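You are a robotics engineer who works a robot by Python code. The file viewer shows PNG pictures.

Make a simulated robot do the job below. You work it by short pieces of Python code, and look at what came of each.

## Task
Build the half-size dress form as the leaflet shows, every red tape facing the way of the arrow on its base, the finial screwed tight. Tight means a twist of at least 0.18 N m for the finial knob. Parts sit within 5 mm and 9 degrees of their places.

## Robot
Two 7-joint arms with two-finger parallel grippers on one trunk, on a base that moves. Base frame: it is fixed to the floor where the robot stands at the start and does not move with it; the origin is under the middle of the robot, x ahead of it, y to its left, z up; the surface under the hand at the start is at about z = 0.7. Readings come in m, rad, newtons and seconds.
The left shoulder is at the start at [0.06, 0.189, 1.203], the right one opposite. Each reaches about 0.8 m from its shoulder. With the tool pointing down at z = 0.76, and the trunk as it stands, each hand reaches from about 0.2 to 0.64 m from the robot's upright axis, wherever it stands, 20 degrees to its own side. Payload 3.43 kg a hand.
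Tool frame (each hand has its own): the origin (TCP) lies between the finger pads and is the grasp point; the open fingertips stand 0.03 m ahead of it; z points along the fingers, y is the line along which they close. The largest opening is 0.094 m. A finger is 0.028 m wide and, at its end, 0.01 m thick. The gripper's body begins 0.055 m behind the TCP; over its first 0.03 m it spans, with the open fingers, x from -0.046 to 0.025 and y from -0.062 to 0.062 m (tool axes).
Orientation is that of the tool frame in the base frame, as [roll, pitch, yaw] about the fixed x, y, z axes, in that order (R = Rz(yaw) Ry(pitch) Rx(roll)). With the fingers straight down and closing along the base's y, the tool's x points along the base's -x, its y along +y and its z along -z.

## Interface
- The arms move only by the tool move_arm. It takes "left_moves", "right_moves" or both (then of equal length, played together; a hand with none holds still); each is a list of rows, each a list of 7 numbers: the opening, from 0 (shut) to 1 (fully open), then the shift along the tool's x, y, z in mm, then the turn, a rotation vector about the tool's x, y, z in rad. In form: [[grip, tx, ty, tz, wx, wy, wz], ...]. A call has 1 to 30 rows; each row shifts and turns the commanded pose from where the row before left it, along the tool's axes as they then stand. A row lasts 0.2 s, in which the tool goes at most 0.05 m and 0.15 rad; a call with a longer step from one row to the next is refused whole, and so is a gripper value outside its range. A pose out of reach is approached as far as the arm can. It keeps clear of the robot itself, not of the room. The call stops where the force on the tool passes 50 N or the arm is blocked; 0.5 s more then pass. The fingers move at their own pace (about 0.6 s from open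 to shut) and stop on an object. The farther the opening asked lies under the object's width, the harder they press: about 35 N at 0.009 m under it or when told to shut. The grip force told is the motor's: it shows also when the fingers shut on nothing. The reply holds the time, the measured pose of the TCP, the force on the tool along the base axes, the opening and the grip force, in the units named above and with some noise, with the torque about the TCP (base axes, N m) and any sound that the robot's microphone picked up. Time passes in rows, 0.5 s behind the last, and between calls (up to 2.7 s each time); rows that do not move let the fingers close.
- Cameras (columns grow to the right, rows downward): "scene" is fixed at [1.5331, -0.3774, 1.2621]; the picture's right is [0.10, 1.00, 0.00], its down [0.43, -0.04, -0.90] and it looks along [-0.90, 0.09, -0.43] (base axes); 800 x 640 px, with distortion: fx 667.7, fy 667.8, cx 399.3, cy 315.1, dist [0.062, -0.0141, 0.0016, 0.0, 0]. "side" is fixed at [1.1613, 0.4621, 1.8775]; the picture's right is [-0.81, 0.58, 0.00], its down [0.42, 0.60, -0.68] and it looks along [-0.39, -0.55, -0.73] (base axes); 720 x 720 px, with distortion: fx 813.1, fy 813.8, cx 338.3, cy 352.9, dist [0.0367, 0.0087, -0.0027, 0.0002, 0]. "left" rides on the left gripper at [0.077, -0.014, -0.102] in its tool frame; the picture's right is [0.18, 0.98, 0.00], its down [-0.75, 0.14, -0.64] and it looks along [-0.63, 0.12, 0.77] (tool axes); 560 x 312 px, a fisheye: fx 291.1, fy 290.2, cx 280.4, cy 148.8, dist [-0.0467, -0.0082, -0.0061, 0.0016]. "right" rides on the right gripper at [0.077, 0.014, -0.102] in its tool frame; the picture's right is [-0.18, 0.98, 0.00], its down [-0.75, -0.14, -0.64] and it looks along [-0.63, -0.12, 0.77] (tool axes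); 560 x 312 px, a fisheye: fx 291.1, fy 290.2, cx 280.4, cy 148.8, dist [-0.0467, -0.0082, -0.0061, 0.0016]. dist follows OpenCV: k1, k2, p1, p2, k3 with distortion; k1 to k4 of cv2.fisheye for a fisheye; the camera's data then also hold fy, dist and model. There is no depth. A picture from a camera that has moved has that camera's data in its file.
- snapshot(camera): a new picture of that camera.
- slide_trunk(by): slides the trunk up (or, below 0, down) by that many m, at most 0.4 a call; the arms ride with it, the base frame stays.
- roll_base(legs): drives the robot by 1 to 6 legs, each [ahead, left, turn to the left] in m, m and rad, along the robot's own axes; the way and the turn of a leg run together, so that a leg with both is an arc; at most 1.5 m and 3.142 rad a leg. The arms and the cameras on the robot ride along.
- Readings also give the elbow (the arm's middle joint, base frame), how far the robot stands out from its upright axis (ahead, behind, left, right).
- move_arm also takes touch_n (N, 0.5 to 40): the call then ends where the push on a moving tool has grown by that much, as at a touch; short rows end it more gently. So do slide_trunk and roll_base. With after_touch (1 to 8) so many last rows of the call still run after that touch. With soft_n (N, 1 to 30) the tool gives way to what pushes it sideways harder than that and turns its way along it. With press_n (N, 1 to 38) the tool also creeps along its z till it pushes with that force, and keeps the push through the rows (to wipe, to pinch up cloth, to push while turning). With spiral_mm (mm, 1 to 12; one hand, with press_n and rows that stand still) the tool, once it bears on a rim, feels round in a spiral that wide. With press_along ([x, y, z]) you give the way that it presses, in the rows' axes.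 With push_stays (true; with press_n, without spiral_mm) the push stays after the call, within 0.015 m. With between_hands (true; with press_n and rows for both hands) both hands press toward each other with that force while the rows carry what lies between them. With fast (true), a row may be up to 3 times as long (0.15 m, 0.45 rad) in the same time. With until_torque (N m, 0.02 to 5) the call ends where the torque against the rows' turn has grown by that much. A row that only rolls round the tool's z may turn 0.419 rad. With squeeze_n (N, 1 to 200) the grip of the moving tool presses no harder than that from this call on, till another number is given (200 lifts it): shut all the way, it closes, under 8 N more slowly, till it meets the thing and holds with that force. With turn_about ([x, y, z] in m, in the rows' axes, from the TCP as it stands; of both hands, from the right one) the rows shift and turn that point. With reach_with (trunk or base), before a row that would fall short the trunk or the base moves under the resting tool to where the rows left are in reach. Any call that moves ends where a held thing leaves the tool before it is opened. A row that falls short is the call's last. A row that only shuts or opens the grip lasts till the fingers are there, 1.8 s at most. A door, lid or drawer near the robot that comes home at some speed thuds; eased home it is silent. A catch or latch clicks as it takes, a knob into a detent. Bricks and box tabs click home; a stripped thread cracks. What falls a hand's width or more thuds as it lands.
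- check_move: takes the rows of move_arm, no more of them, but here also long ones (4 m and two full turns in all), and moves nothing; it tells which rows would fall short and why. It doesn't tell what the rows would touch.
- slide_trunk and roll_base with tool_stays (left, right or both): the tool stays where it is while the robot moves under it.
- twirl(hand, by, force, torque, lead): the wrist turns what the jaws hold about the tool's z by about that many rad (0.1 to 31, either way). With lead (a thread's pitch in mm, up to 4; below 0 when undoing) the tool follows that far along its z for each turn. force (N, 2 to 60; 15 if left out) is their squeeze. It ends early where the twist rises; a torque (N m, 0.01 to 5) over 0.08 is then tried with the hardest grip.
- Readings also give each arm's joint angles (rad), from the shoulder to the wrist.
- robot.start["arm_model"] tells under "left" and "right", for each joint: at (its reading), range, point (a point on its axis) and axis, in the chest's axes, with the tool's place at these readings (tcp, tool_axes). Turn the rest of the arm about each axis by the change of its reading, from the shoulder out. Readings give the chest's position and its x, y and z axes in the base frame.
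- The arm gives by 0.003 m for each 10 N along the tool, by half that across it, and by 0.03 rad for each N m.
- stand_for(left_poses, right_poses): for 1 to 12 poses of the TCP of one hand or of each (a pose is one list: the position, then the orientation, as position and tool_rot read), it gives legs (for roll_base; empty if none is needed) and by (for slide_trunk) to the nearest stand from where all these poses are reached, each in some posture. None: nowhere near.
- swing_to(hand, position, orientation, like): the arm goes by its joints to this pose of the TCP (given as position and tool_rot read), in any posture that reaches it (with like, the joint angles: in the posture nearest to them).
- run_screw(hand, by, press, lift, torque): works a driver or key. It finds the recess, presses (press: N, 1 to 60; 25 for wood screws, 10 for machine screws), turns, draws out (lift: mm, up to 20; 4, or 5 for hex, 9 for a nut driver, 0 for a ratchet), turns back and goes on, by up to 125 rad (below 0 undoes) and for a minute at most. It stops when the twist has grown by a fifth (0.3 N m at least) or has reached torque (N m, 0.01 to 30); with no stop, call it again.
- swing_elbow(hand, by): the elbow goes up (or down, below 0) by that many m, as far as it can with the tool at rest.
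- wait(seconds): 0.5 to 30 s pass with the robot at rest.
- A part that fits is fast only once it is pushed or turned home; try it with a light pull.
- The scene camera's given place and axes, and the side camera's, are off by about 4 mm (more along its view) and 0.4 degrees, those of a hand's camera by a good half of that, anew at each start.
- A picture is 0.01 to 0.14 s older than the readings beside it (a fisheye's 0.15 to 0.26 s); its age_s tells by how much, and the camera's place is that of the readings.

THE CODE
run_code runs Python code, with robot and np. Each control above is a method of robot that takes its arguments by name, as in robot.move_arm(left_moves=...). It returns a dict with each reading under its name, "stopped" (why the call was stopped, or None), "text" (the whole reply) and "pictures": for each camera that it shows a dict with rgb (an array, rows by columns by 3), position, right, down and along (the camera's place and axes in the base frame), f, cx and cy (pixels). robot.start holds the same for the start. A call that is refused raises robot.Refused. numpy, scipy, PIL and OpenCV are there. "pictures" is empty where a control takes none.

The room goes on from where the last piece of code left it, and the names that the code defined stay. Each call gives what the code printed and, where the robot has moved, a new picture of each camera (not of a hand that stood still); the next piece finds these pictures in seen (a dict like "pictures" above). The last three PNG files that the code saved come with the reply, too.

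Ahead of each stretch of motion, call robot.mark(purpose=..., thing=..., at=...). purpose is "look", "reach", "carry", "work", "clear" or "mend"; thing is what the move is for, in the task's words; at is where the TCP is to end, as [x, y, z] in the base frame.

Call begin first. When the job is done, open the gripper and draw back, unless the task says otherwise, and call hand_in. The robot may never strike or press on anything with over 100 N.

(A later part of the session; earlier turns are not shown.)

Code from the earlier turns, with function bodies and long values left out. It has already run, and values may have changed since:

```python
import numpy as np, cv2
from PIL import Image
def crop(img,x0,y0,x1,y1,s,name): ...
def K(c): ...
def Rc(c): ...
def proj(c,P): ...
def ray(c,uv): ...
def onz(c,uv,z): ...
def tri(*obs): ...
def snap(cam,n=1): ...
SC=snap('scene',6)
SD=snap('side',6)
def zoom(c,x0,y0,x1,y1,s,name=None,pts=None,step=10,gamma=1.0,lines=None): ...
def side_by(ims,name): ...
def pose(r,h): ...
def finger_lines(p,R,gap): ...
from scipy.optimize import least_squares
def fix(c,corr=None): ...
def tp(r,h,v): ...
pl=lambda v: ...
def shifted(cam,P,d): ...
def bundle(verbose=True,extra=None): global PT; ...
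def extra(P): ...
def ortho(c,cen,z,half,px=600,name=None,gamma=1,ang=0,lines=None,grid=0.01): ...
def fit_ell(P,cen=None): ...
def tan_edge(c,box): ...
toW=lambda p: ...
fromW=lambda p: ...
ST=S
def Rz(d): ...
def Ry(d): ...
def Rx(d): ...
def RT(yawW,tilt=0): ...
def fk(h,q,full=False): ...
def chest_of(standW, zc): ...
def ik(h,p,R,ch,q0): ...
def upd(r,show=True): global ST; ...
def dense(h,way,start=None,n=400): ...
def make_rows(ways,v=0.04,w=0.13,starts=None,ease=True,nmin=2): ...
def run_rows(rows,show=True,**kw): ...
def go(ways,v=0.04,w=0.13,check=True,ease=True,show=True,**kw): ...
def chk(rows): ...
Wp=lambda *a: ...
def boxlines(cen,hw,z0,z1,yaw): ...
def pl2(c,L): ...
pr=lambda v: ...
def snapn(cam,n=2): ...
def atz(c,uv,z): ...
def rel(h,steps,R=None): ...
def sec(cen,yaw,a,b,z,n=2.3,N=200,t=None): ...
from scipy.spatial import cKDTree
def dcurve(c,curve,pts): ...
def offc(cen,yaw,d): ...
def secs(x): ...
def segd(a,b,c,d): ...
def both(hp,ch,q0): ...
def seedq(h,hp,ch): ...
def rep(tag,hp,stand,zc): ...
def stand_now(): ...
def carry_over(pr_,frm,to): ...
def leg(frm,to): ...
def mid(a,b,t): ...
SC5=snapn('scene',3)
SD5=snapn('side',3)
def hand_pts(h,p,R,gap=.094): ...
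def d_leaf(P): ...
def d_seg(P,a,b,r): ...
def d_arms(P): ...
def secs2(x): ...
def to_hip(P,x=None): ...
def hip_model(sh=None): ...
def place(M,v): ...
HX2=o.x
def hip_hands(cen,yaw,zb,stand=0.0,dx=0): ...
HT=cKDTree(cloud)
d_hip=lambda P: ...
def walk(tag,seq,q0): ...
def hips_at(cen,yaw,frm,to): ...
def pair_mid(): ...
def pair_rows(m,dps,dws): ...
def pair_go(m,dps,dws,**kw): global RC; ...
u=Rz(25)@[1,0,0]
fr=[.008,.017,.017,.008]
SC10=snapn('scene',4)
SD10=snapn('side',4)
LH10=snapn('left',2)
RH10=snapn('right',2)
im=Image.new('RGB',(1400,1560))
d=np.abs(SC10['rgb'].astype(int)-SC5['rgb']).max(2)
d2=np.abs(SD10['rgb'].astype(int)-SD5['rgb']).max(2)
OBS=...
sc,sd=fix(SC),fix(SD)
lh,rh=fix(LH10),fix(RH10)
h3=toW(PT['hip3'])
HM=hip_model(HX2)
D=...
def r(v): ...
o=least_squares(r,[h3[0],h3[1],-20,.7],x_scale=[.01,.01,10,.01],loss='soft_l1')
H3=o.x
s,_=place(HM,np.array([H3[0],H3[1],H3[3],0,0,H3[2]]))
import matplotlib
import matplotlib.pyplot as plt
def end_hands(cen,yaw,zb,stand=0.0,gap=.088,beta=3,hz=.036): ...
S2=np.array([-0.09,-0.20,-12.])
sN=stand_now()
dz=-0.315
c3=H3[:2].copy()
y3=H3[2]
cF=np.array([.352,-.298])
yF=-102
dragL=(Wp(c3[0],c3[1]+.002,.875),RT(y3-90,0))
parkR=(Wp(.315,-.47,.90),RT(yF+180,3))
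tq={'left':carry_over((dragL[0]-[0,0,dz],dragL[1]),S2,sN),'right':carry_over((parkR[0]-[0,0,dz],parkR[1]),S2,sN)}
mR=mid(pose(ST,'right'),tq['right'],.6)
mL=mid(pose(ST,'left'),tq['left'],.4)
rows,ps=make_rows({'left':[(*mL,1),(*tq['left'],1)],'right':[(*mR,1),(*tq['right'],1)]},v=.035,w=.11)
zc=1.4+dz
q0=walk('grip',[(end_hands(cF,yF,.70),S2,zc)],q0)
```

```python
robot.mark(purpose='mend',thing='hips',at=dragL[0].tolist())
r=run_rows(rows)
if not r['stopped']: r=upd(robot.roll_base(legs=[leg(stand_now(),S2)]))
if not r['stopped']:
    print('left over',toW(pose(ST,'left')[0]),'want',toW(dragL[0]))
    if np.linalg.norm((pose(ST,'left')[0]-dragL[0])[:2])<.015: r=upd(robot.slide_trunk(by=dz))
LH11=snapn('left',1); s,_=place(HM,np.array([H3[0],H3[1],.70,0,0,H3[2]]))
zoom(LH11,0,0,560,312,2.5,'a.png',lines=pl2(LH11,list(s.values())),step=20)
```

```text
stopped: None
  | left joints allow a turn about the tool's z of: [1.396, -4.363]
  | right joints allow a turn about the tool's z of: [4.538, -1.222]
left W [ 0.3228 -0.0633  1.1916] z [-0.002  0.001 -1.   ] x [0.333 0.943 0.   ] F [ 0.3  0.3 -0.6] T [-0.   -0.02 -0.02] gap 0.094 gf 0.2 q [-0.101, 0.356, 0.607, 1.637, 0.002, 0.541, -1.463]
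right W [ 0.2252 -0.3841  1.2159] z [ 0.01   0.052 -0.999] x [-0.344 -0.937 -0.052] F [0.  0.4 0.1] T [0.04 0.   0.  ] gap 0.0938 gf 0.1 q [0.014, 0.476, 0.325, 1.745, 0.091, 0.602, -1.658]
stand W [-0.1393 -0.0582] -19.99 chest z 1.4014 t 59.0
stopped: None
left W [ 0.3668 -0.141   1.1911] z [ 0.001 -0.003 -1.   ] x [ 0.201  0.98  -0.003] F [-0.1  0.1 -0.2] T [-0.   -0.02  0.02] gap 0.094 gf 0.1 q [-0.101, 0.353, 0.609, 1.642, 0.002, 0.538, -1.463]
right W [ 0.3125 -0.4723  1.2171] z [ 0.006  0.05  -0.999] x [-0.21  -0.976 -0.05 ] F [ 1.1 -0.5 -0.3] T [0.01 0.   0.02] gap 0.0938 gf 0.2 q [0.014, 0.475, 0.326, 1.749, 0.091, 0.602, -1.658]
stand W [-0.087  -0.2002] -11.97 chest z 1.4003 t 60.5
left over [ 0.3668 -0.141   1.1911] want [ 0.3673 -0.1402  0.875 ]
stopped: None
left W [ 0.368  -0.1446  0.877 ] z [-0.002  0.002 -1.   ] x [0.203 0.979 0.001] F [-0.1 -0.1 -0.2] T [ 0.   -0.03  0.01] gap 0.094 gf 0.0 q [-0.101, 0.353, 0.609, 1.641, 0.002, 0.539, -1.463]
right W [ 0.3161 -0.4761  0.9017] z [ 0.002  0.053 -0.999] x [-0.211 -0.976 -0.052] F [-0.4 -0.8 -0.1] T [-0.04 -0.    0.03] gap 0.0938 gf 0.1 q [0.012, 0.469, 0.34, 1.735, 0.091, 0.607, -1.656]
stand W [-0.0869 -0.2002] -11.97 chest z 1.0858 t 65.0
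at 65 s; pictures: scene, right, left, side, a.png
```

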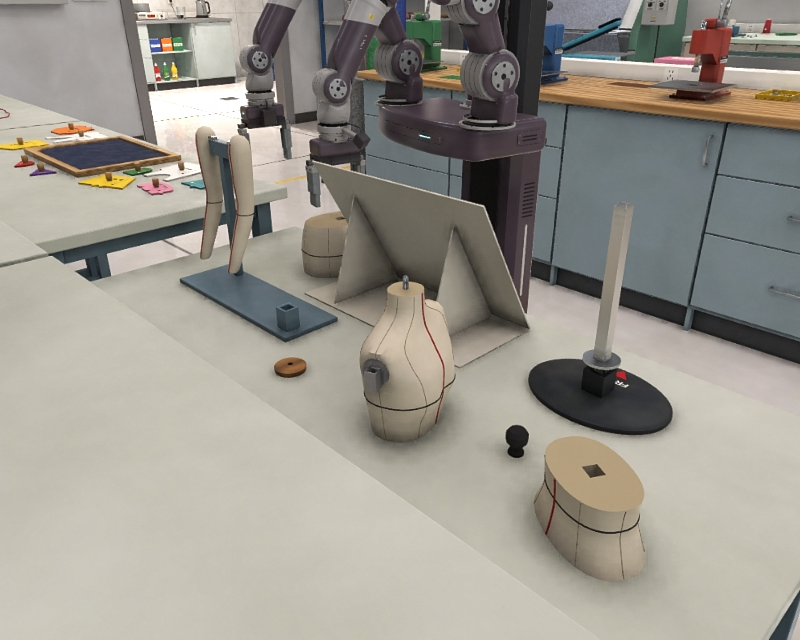

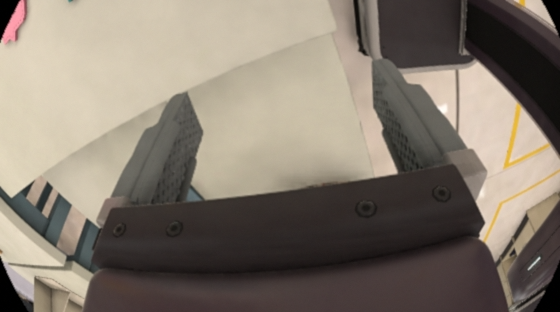

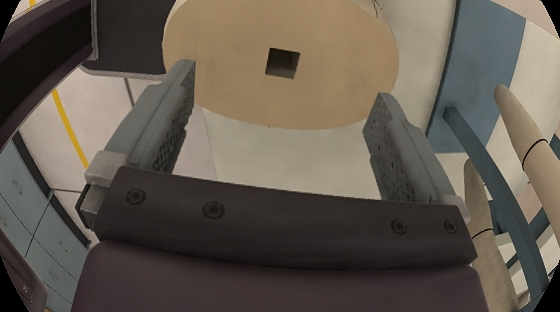

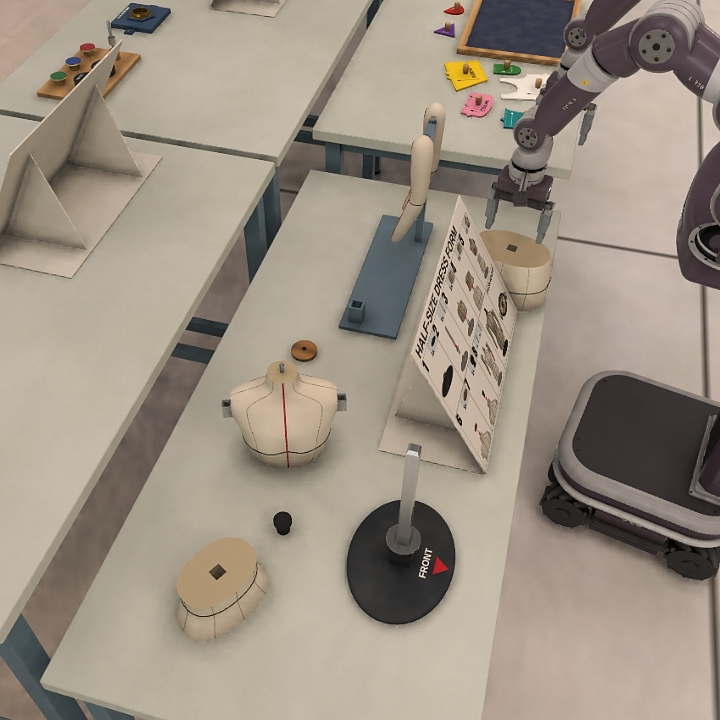

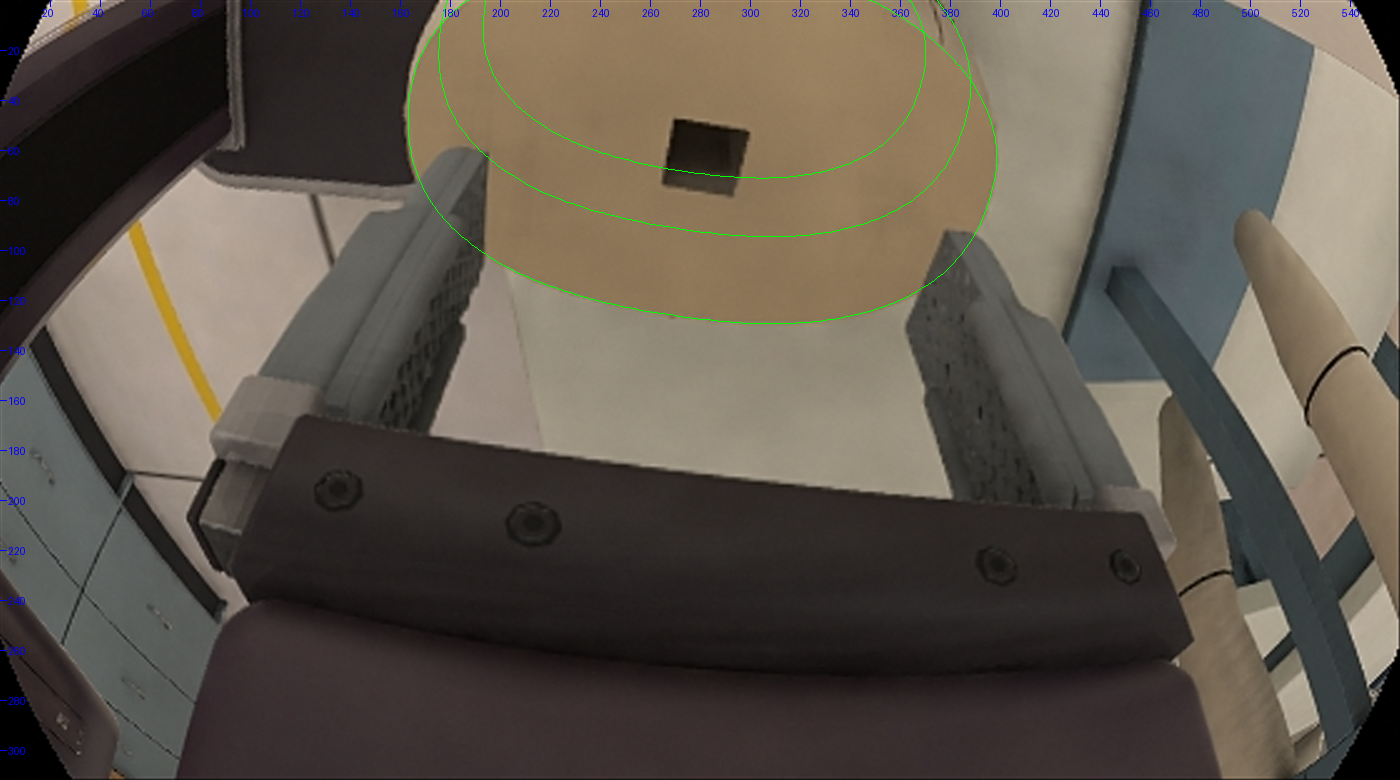

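```python
robot.mark(purpose='mend',thing='hips',at=Wp(cF[0],cF[1],.839).tolist())
r=upd(robot.move_arm(left_moves=rel('left',[([0,.002,-.014],1),([0,.001,-.014],1)]+[([0,0,-.003],1)]*6),touch_n=3))
p,R=pose(ST,'left'); zt=p[2]; Rd=R.copy()
def drag_rows(R,dps,dyaws):
    rows=[]
    for d,a in zip(dps,dyaws):
        rows.append([1,*(R.T@fromW([d[0],d[1],0])*1000).tolist(),0,0,float(-np.radians(a))]); R=Rz(a)@R
    return rows
c0=toW(p)[:2]; dd=cF-c3
fs=np.array([0,0,0,.02,.04,.05,.05,.05,.05,.04]); fa=np.array([0,0,0,0,0,.02,.04,.05,.05,.04])
r=upd(robot.move_arm(left_moves=drag_rows(R,[dd*f for f in fs],fa*(yF-y3)),press_n=7))
LH12=snapn('left',1); zoom(LH12,140,0,420,200,4,'a.png')
```

```text
stopped: stopped in row 7 (left hand): the force on the tool changed by as much as was asked; the commanded pose now lies on the row's line, as far along as the tool got
  | left joints allow a turn about the tool's z of: [1.396, -4.363]
  | stopped in row 7 (left hand): the force on the tool changed by as much as was asked; the commanded pose now lies on the row's line, as far along as the tool got
left W [ 0.3682 -0.1415  0.8406] z [-0.002  0.002 -1.   ] x [0.203 0.979 0.001] F [-0.4 -0.   0.2] T [-0.    0.01  0.  ] gap 0.094 gf 0.1 q [-0.093, 0.433, 0.648, 1.607, 0.002, 0.456, -1.473]
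right W [ 0.316  -0.4761  0.9013] z [ 0.002  0.053 -0.999] x [-0.211 -0.976 -0.052] F [-0.3 -0.1 -0.2] T [-0.02 -0.02 -0.02] gap 0.0938 gf 0.1 q [0.012, 0.469, 0.34, 1.735, 0.091, 0.606, -1.656]
stand W [-0.0869 -0.2002] -11.97 chest z 1.0857 t 67.5
stopped: None
  | left joints allow a turn about the tool's z of: [1.222, -4.538]
left W [ 0.3632 -0.1877  0.8409] z [ 0.002  0.005 -1.   ] x [0.492 0.87  0.005] F [1.8 3.  8.5] T [ 0.02 -0.03  0.03] gap 0.0939 gf 0.1 q [-0.215, 0.469, 0.627, 1.56, -0.007, 0.483, -1.655]
right W [ 0.3157 -0.4761  0.9013] z [ 0.004  0.052 -0.999] x [-0.211 -0.976 -0.052] F [-0.2 -0.2  0.4] T [-0.01 -0.01 -0.01] gap 0.0938 gf 0.0 q [0.012, 0.471, 0.34, 1.733, 0.091, 0.606, -1.656]
stand W [-0.0869 -0.2002] -11.97 chest z 1.0841 t 69.9
at 70 s; pictures: scene, left, side, a.png
```

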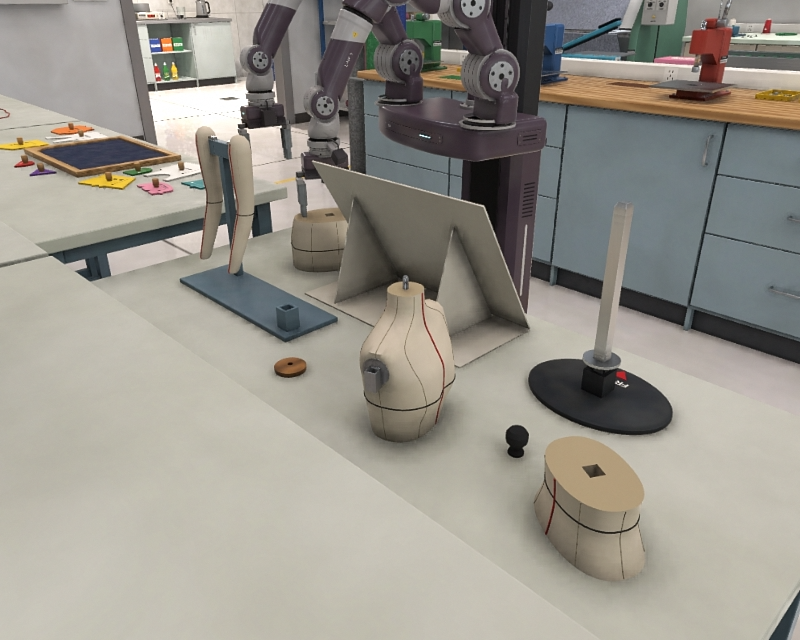

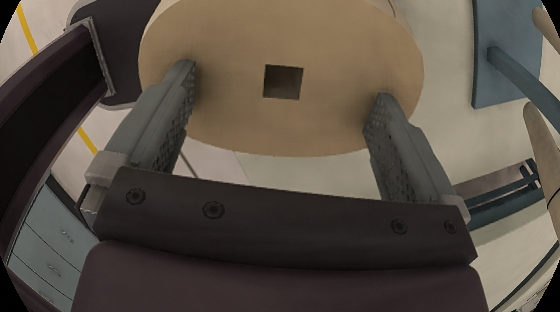

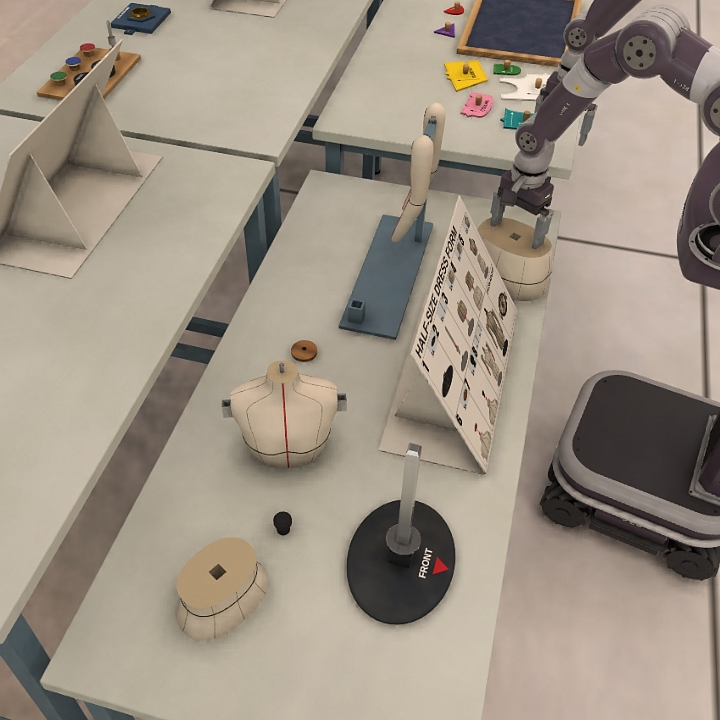

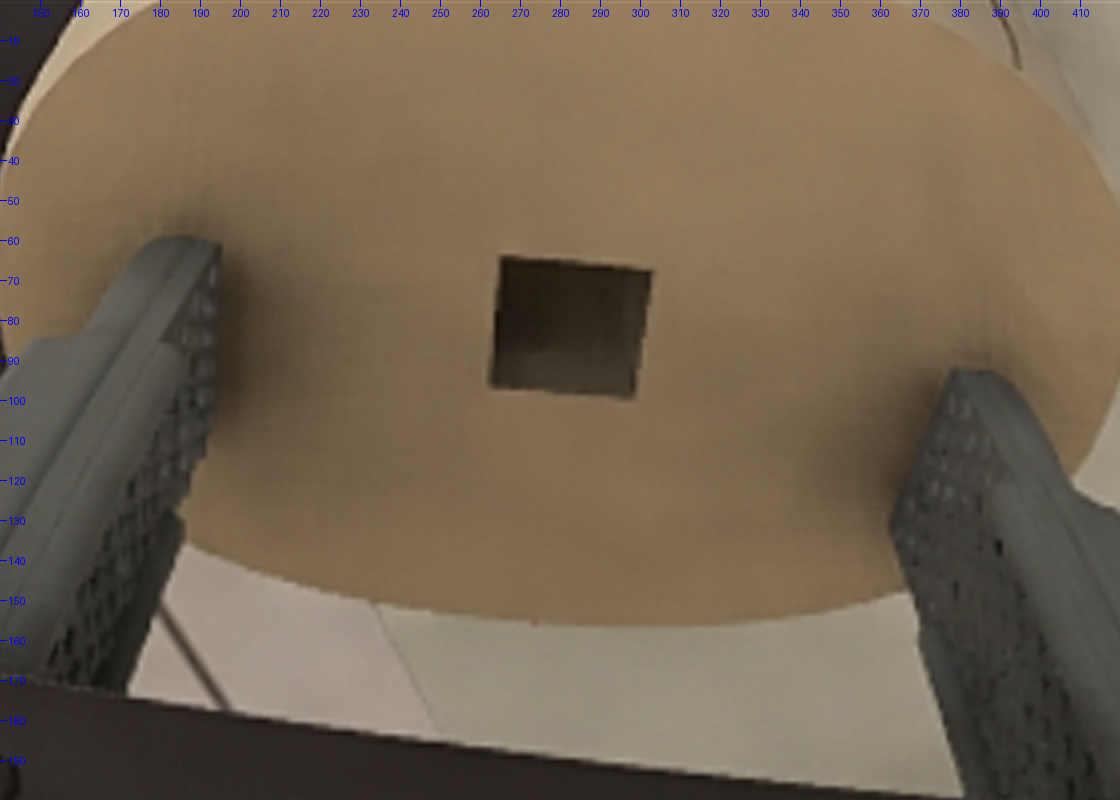

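```python
def hole_pose(c,box,z,thr=None):
    "dark square hole in box -> centre (W), yaw mod 90, side"
    x0,y0,x1,y1=box; cf=fix(c); g=cv2.resize(c['rgb'][y0:y1,x0:x1].astype(np.float32)[...,0],None,fx=6,fy=6,interpolation=cv2.INTER_CUBIC)
    bg=np.percentile(g,75); t=bg*0.78 if thr is None else bg*thr
    cs,_=cv2.findContours((g<t).astype(np.uint8),cv2.RETR_EXTERNAL,cv2.CHAIN_APPROX_NONE)
    cs=[k for k in cs if k[:,0,0].min()>0 and k[:,0,1].min()>0 and k[:,0,0].max()<g.shape[1]-1 and k[:,0,1].max()<g.shape[0]-1]
    e=(max(cs,key=cv2.contourArea)[:,0,:]+.5)/6-.5+[x0,y0]; q=toW(onz(cf,e,z))[:,:2]
    def r(x):
        d=(q-x[:2])@Rz(x[2])[:2,:2]; return np.abs(d).max(1)-x[3]
    best=min((least_squares(r,[*q.mean(0),a,.009],x_scale=[.001,.001,5,.001],loss='soft_l1',f_scale=.0005) for a in (0,30,60)),key=lambda o:o.cost)
    return best.x[:2],best.x[2]%90,2*best.x[3],np.sqrt(np.mean(best.fun**2))
def hand_yaw(h): x=toW(pose(ST,h)[1][:,0]); return np.degrees(np.arctan2(-x[1],-x[0]))
hp_=hole_pose(LH12,(230,40,340,125),.81); print(hp_,hand_yaw('left')+90)
p,R=pose(ST,'left'); cn=hp_[0]; yn=hp_[1]-90
n=12; f=np.array([0,0,.5]+[1]*8+[.5]); f=f/f.sum()
dd=(cF-cn)*.55; da=(yF-yn)*.5
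r=upd(robot.move_arm(left_moves=drag_rows(R,[dd*k for k in f],f*da),press_n=10))
LH12=snapn('left',1); hp_=hole_pose(LH12,(215,25,350,135),.81); print(hp_,hand_yaw('left')+90)
```

```text
(array([ 0.3659, -0.1792]), np.float64(65.43037074055181), np.float64(0.019131776262188732), np.float64(0.00010916256806559407)) -29.48890060082833
stopped: None
  | left joints allow a turn about the tool's z of: [0.698, -5.061]
left W [ 0.3568 -0.2527  0.8402] z [ 0.001  0.001 -1.   ] x [0.929 0.37  0.001] F [ 2.3  5.4 10.7] T [ 0.16 -0.13  0.04] gap 0.0937 gf 0.2 q [-0.367, 0.545, 0.579, 1.47, -0.003, 0.546, -2.182]
right W [ 0.3159 -0.4758  0.9014] z [ 0.004  0.052 -0.999] x [-0.211 -0.976 -0.052] F [0.  0.5 0. ] T [-0.01 -0.02  0.01] gap 0.0938 gf 0.0 q [0.012, 0.471, 0.34, 1.733, 0.091, 0.606, -1.656]
stand W [-0.0869 -0.2002] -11.97 chest z 1.0841 t 72.8
(array([ 0.3651, -0.2479]), np.float64(26.489471621144972), np.float64(0.019376552746618352), np.float64(0.00014797348767366054)) -68.27814333118508
at 73 s; pictures: scene, left, side
```

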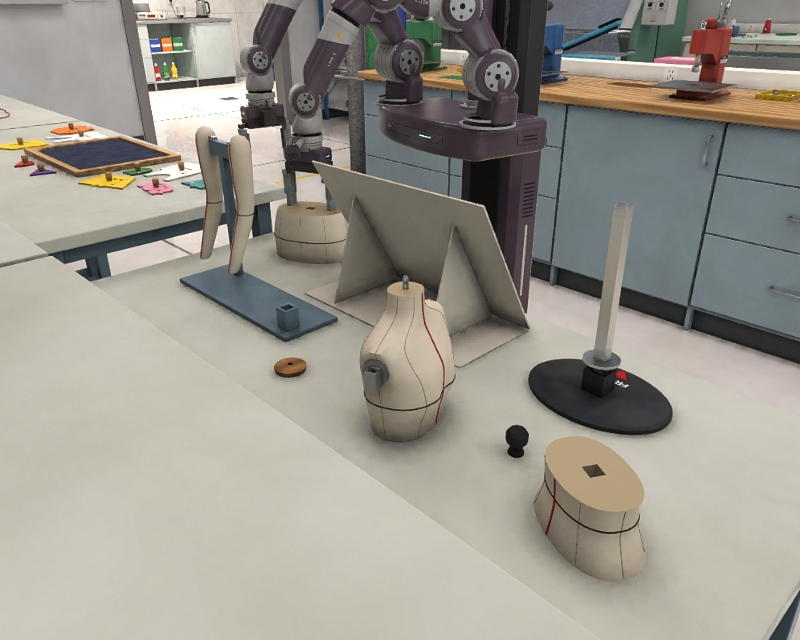

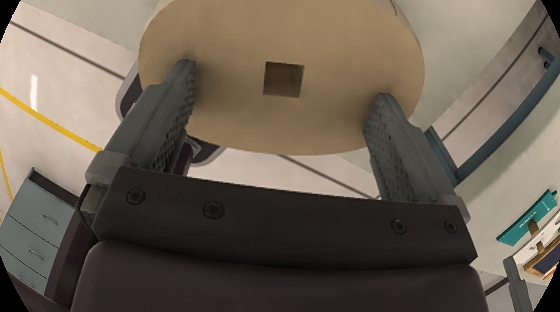

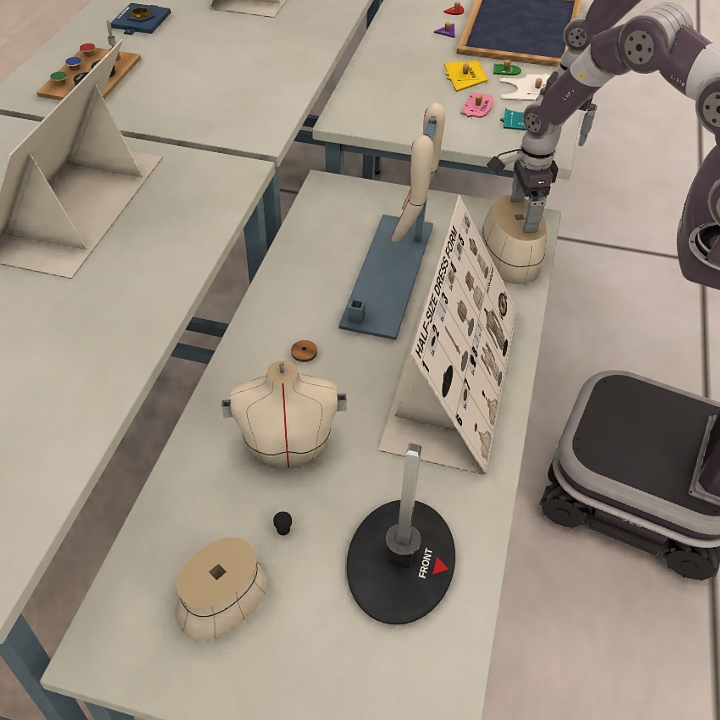

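```python
p,R=pose(ST,'left'); cn=hp_[0]; yn=hp_[1]-90
f=np.array([0,.5]+[1]*7+[.5]); f=f/f.sum()
dd=(cF-cn)+[0,.004]; da=(-100-yn)
r=upd(robot.move_arm(left_moves=drag_rows(R,[dd*k for k in f],f*da),press_n=10))
LH12=snapn('left',2); hp_=hole_pose(LH12,(215,25,350,135),.8098); print(hp_,hand_yaw('left')+90)
H4=np.array([*hp_[0],hp_[1]-180]); print(H4)
SC12=snapn('scene',2); SD12=snapn('side',2); RH12=snapn('right',1)
s,_=place(HM,np.array([H4[0],H4[1],.70,0,0,H4[2]])); L=list(s.values())
side_by([zoom(SC12,240,170,360,280,6,lines=pl2(SC,L)),zoom(SD12,470,170,580,280,6,lines=pl2(SD,L))],'a.png')
```

```text
stopped: None
  | left joints allow a turn about the tool's z of: [0.175, -5.585]
left W [ 0.3439 -0.2998  0.8393] z [ 0.001 -0.003 -1.   ] x [ 0.966 -0.258  0.002] F [ 3.1  2.4 10.4] T [0.03 0.07 0.04] gap 0.094 gf 0.0 q [-0.475, 0.595, 0.548, 1.407, -0.002, 0.588, -2.716]
right W [ 0.3157 -0.4761  0.9013] z [ 0.004  0.052 -0.999] x [-0.211 -0.976 -0.052] F [0.2 0.5 0.2] T [-0.01 -0.    0.02] gap 0.0938 gf 0.2 q [0.012, 0.471, 0.34, 1.735, 0.091, 0.606, -1.656]
stand W [-0.0869 -0.2002] -11.97 chest z 1.0841 t 75.2
(array([ 0.3575, -0.299 ]), np.float64(82.57654819827046), np.float64(0.01916172189931735), np.float64(0.00010645387777456299)) 255.05255778044227
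[  0.3575  -0.299  -97.4235]
at 75 s; pictures: scene, left, side, a.png
```

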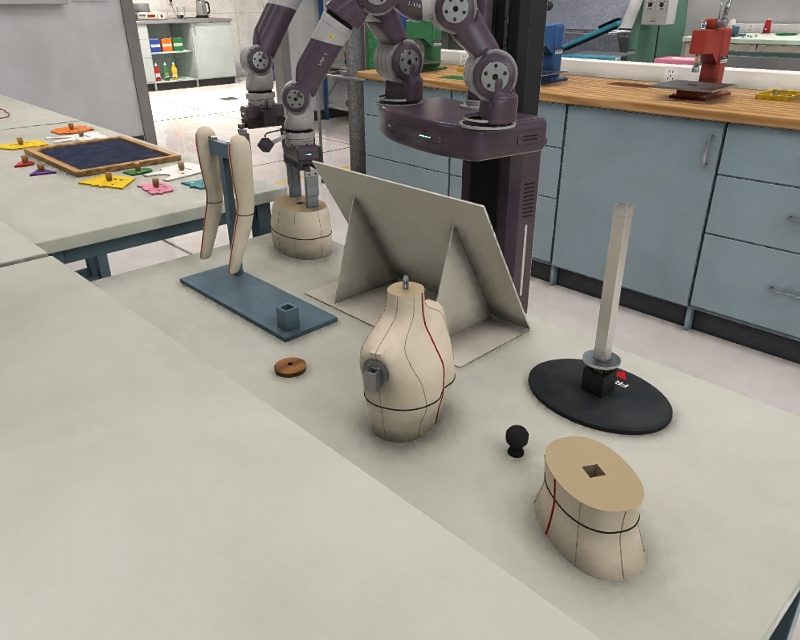

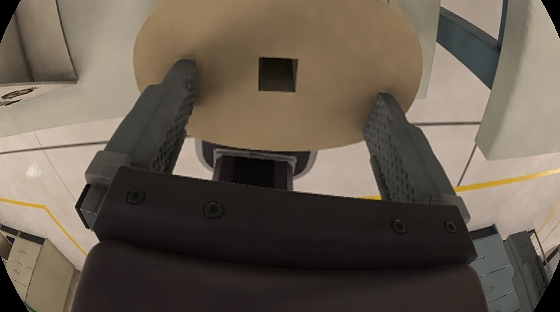

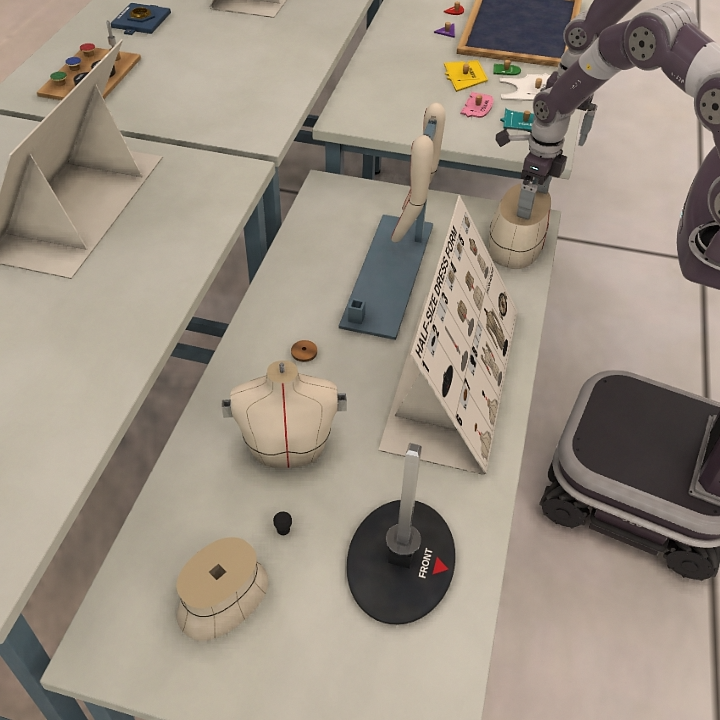

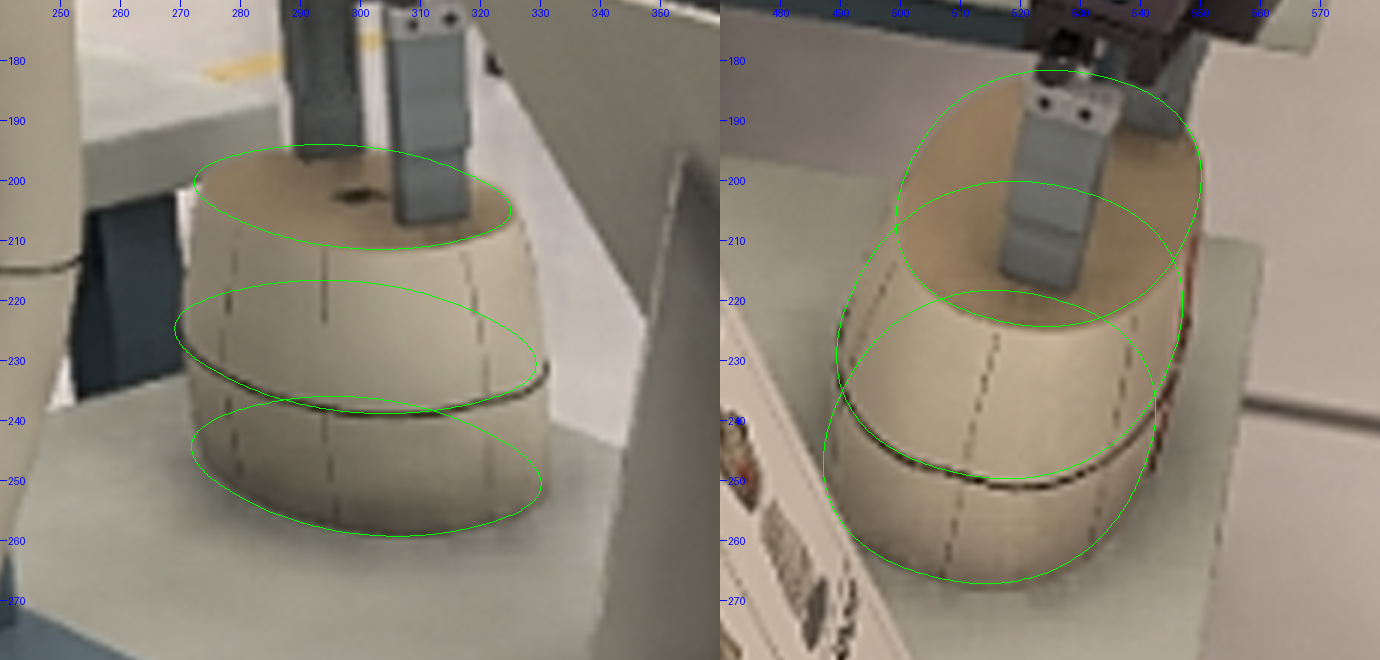

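```python
H4=np.array([.3565,-.2983,-97.4]); s,_=place(HM,np.array([H4[0],H4[1],.70,0,0,H4[2]]))
def set_cloud(s):
    global HT
    HT=cKDTree(np.concatenate([toW(s['O']*(1-t)+s['B']*t) for t in np.linspace(0,1,12)]+[toW(s['B']*(1-t)+s['T']*t) for t in np.linspace(0,1,14)]+[toW(s['T']*t+s['T'].mean(0)*(1-t)) for t in np.linspace(0,1,14)]))
set_cloud(s)
p,R=pose(ST,'left'); pR,RR=pose(ST,'right')
a1=end_hands(H4[:2],H4[2],.80,stand=.018); a2=end_hands(H4[:2],H4[2],.745,stand=.018); a3=end_hands(H4[:2],H4[2],.70,stand=.015)
ways={'left':[(p+[0,0,.022],R,1),(a1['left'][0]+Wp(0,-.03,.006),mid((p,R),a1['left'],.7)[1],1),(*a1['left'],1),(*a2['left'],1),(*a3['left'],1)],
      'right':[(pR,RR,1),(*mid((pR,RR),a1['right'],.4),1),(*a1['right'],1),(*a2['right'],1),(*a3['right'],1)]}
rows,ps=make_rows(ways,v=.014,w=.12); chk(rows)
for h in ps: print(h,[round(float(d_hip(hand_pts(h,*q))),3) for q in ps[h]]); print('   leaf',min(d_leaf(hand_pts(h,*q)) for q in ps[h]),'arms',min(d_arms(hand_pts(h,*q)) for q in ps[h]))
print('hand-hand',min(cKDTree(hand_pts('left',*a)).query(hand_pts('right',*b))[0].min() for a,b in zip(ps['left'],ps['right'])))
```

```text
25 rows: every row is in reach
left [0.007, 0.021, 0.023, 0.025, 0.026, 0.027, 0.028, 0.029, 0.031, 0.031, 0.032, 0.032, 0.032, 0.032, 0.033, 0.036, 0.032, 0.024, 0.021, 0.019, 0.017, 0.015, 0.012, 0.012, 0.011]
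   leaf 0.03678548129073921 arms 0.10825359075001985
right [0.114, 0.114, 0.113, 0.112, 0.109, 0.107, 0.103, 0.099, 0.095, 0.09, 0.085, 0.08, 0.071, 0.061, 0.05, 0.039, 0.03, 0.023, 0.021, 0.019, 0.017, 0.015, 0.012, 0.012, 0.011]
   leaf 0.2798059904083666 arms 0.15961292355294449
hand-hand 0.0733547930924341
at 75 s; pictures: scene, side
```

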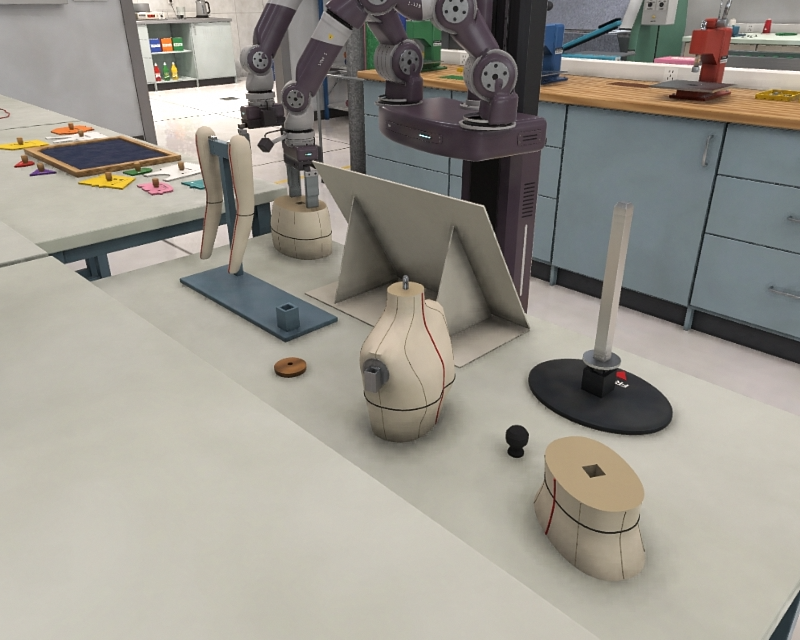

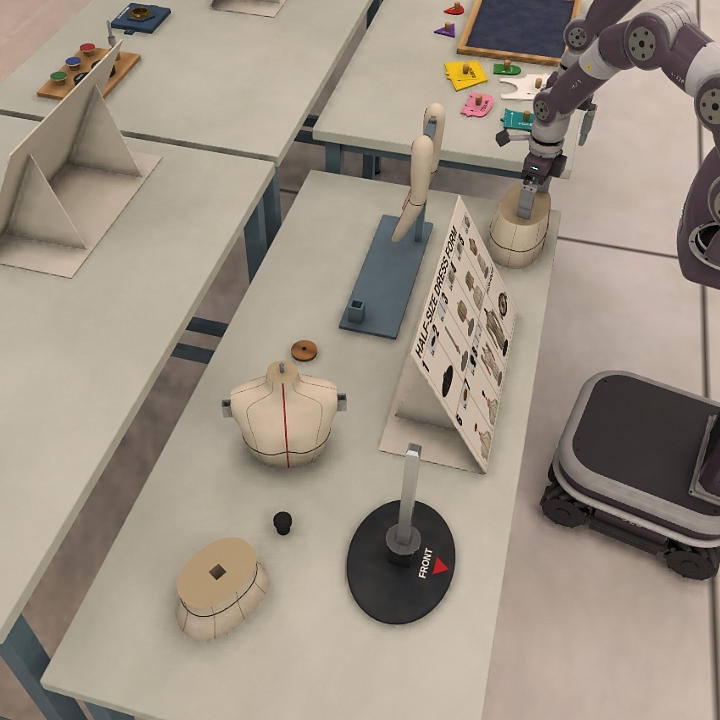

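```python
robot.mark(purpose='mend',thing='hips',at=a3['left'][0].tolist())
r=go({h:ways[h][:3] for h in ways},v=.016,w=.12)
r=go({h:ways[h][3:] for h in ways},v=.012,touch_n=4,ease=False)
LH13=snapn('left',2); RH13=snapn('right',2); L=list(s.values())
im=Image.new('RGB',(1400,1560)); im.paste(zoom(LH13,0,0,560,312,2.5,lines=pl2(LH13,L),step=20),(0,0)); im.paste(zoom(RH13,0,0,560,312,2.5,lines=pl2(RH13,L),step=20),(0,780)); im.save('a.png')
```

```text
stopped: None
  | left joints allow a turn about the tool's z of: [1.571, -4.363]
  | right joints allow a turn about the tool's z of: [4.538, -1.396]
left W [ 0.3725 -0.2006  0.8641] z [-0.012 -0.05  -0.999] x [ 0.132  0.99  -0.051] F [-0.3 -0.5 -1.1] T [-0.01  0.05 -0.02] gap 0.0941 gf 0.1 q [-0.208, 0.454, 0.574, 1.555, 0.096, 0.548, -1.365]
right W [ 0.3484 -0.3955  0.8655] z [ 0.003  0.053 -0.999] x [-0.131 -0.99  -0.053] F [ 0.5 -0.2  1. ] T [ 0.04  0.05 -0.01] gap 0.0938 gf 0.0 q [-0.192, 0.604, 0.347, 1.621, 0.099, 0.567, -1.543]
stand W [-0.0869 -0.2002] -11.97 chest z 1.0857 t 79.8
stopped: None
  | left joints allow a turn about the tool's z of: [1.571, -4.363]
  | right joints allow a turn about the tool's z of: [4.538, -1.396]
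left W [ 0.3745 -0.2039  0.7632] z [-0.008 -0.049 -0.999] x [ 0.124  0.991 -0.05 ] F [-0.1 -0.3  0.1] T [-0.04  0.    0.01] gap 0.0941 gf 0.1 q [-0.213, 0.702, 0.646, 1.414, 0.133, 0.367, -1.395]
right W [ 0.3513 -0.3946  0.7643] z [ 0.007  0.048 -0.999] x [-0.129 -0.99  -0.049] F [ 0.6 -0.4 -0.5] T [ 0.02 -0.02  0.02] gap 0.0938 gf 0.0 q [-0.197, 0.841, 0.419, 1.485, 0.126, 0.391, -1.571]
stand W [-0.0869 -0.2002] -11.97 chest z 1.0857 t 84.3
at 84 s; pictures: scene, right, left, side, a.png
```

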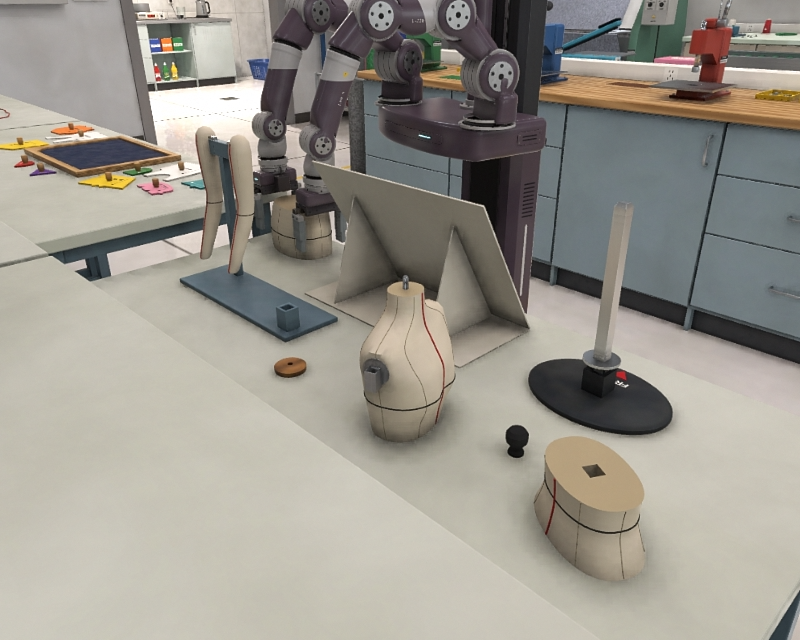

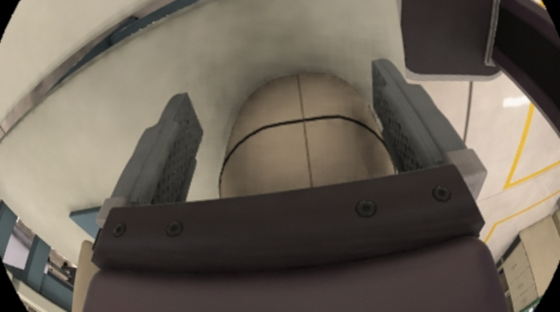

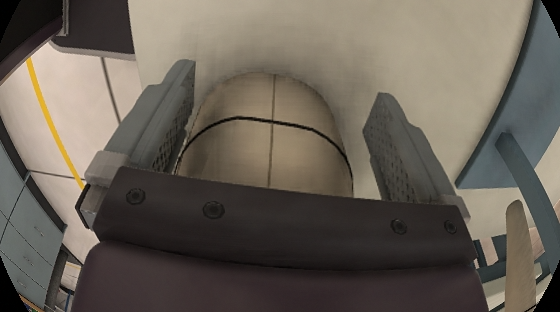

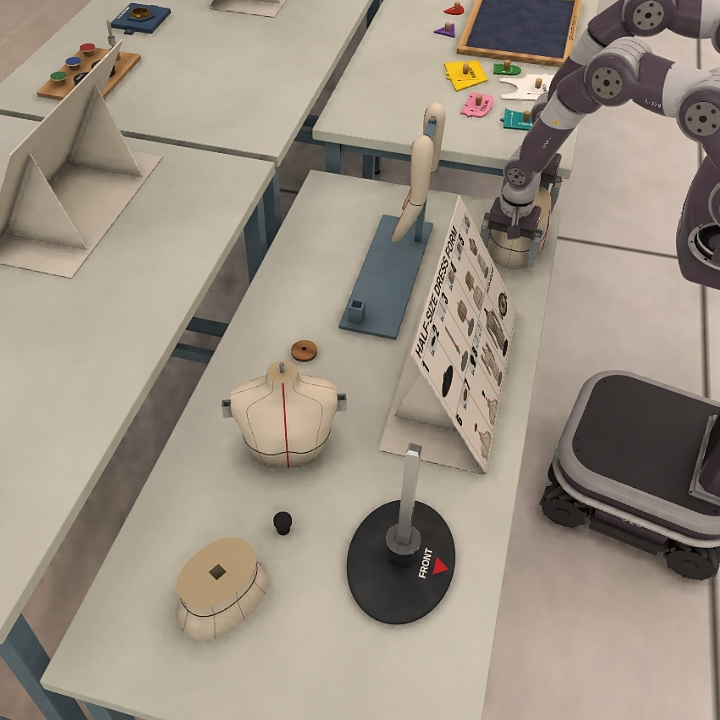

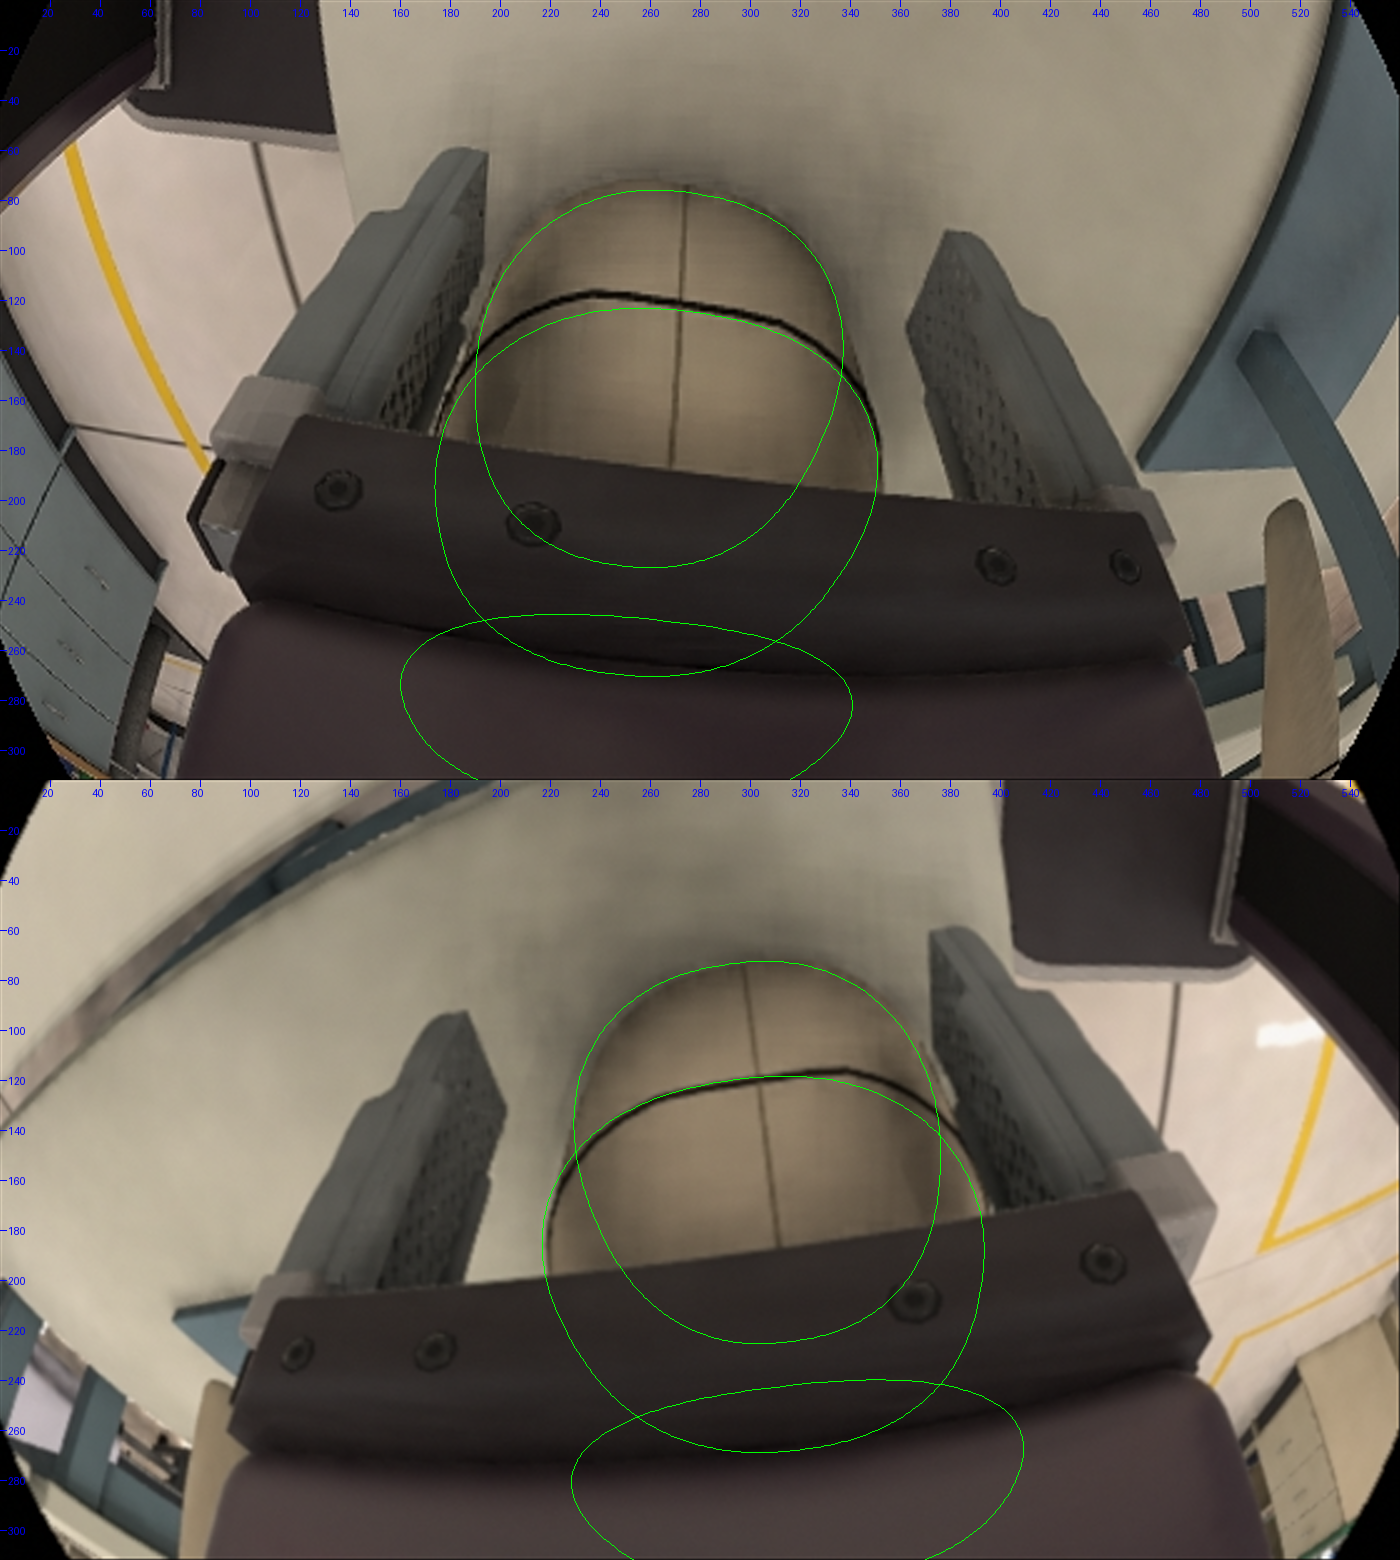

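```python
def to_fr(P,F): return (np.atleast_2d(P)-[F[0],F[1],0])@Rz(F[2])
a=to_fr(toW(onz(fix(LH13),[(174,172),(181,156),(192,140),(210,126),(238,117.2),(272,121),(312,129),(333,144),(346,162),(351,178)],.7492)),H4); print(a[:,:2].T)
b=to_fr(toW(onz(fix(RH13),[(218.5,184),(222,166),(234,147),(262,128.5),(302.5,120),(338,116.5),(362,125),(381,140),(392,160)],.7492)),H4); print(b[:,:2].T)
for h in ('left','right'): print(h,to_fr(toW(np.array([tp(ST,h,[-.014,y,.03]) for y in (-.044,.044)])),H4))
```

```text
[[-0.0415 -0.0566 -0.0702 -0.0816 -0.0897 -0.0906 -0.0897 -0.0822 -0.0708 -0.0584]
 [-0.0512 -0.0458 -0.039  -0.0295 -0.0159  0.0006  0.0209  0.0343  0.0459  0.0537]]
[[ 0.0498  0.0646  0.0773  0.0866  0.088   0.0869  0.0794  0.0669  0.0496]
 [ 0.0561  0.0486  0.0375  0.02   -0.0005 -0.018  -0.0302 -0.041  -0.0489]]
left [[-0.0802 -0.0383  0.734 ]
 [-0.0806  0.0497  0.7339]]
right [[ 0.0807  0.0512  0.735 ]
 [ 0.0807 -0.0368  0.735 ]]
at 84 s; pictures: none, as the robot has not moved
```

```python
g0=.088/.094; fr=np.array([3.5,3.5,2.5,1.5,1,1,1]); fr=fr/fr.sum()
dL=Rz(H4[2])@[.0804-.0675,-.0022,.001]; dR=Rz(H4[2])@[-.0807+.066,-.0038,0]
robot.mark(purpose='reach',thing='hips',at=(pose(ST,'left')[0]+fromW(dL)).tolist())
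r=upd(robot.move_arm(left_moves=rel('left',[(dL*f,g0) for f in fr]),right_moves=rel('right',[(dR*f,g0) for f in fr]),touch_n=6))
RC={h:a3[h][1].copy() for h in a3}
st=[([0,0,0],g0)]*6
r=upd(robot.move_arm(left_moves=rel('left',st),right_moves=rel('right',st),press_n=16,between_hands=True))
for h in ('left','right'): print(h,to_fr(toW(np.array([tp(ST,h,[-.014,y,.03]) for y in (-.044,.044)])),H4))
LH14=snapn('left',1); RH14=snapn('right',1)
side_by([zoom(LH14,160,40,410,210,3),zoom(RH14,160,40,410,210,3)],'a.png')
```

```text
stopped: None
  | left joints allow a turn about the tool's z of: [1.571, -4.363]
  | right joints allow a turn about the tool's z of: [4.538, -1.396]
left W [ 0.3697 -0.2164  0.7642] z [-0.008 -0.049 -0.999] x [ 0.124  0.991 -0.05 ] F [ 0.  -0.1 -0.2] T [ 0.01 -0.02  0.01] gap 0.0881 gf 0.0 q [-0.248, 0.707, 0.639, 1.408, 0.129, 0.374, -1.358]
right W [ 0.3484 -0.38    0.7651] z [ 0.007  0.048 -0.999] x [-0.129 -0.99  -0.049] F [-0.2  0.3  1.4] T [ 0.02 -0.04  0.02] gap 0.088 gf 0.2 q [-0.232, 0.833, 0.424, 1.496, 0.129, 0.382, -1.539]
stand W [-0.0869 -0.2002] -11.97 chest z 1.0857 t 86.0
stopped: None
  | left joints allow a turn about the tool's z of: [1.571, -4.363]
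  | right joints allow a turn about the tool's z of: [4.538, -1.396]
left W [ 0.3694 -0.2209  0.7653] z [-0.006 -0.038 -0.999] x [ 0.119  0.992 -0.038] F [ 3.4 15.1  0.5] T [ 0.35 -0.12  0.18] gap 0.0889 gf 2.8 q [-0.262, 0.712, 0.632, 1.405, 0.099, 0.379, -1.307]
right W [ 0.3472 -0.375   0.765 ] z [ 0.007  0.041 -0.999] x [-0.13  -0.991 -0.042] F [ -4.7 -15.5   1.1] T [-0.38  0.19  0.03] gap 0.0888 gf 3.1 q [-0.246, 0.836, 0.422, 1.496, 0.105, 0.382, -1.503]
stand W [-0.0869 -0.2002] -11.97 chest z 1.0857 t 87.4
left [[-0.0629 -0.0411  0.7359]
 [-0.0637  0.0469  0.7358]]
right [[ 0.062   0.0447  0.7357]
 [ 0.0619 -0.0433  0.7355]]
at 87 s; pictures: scene, right, left, side, a.png
```

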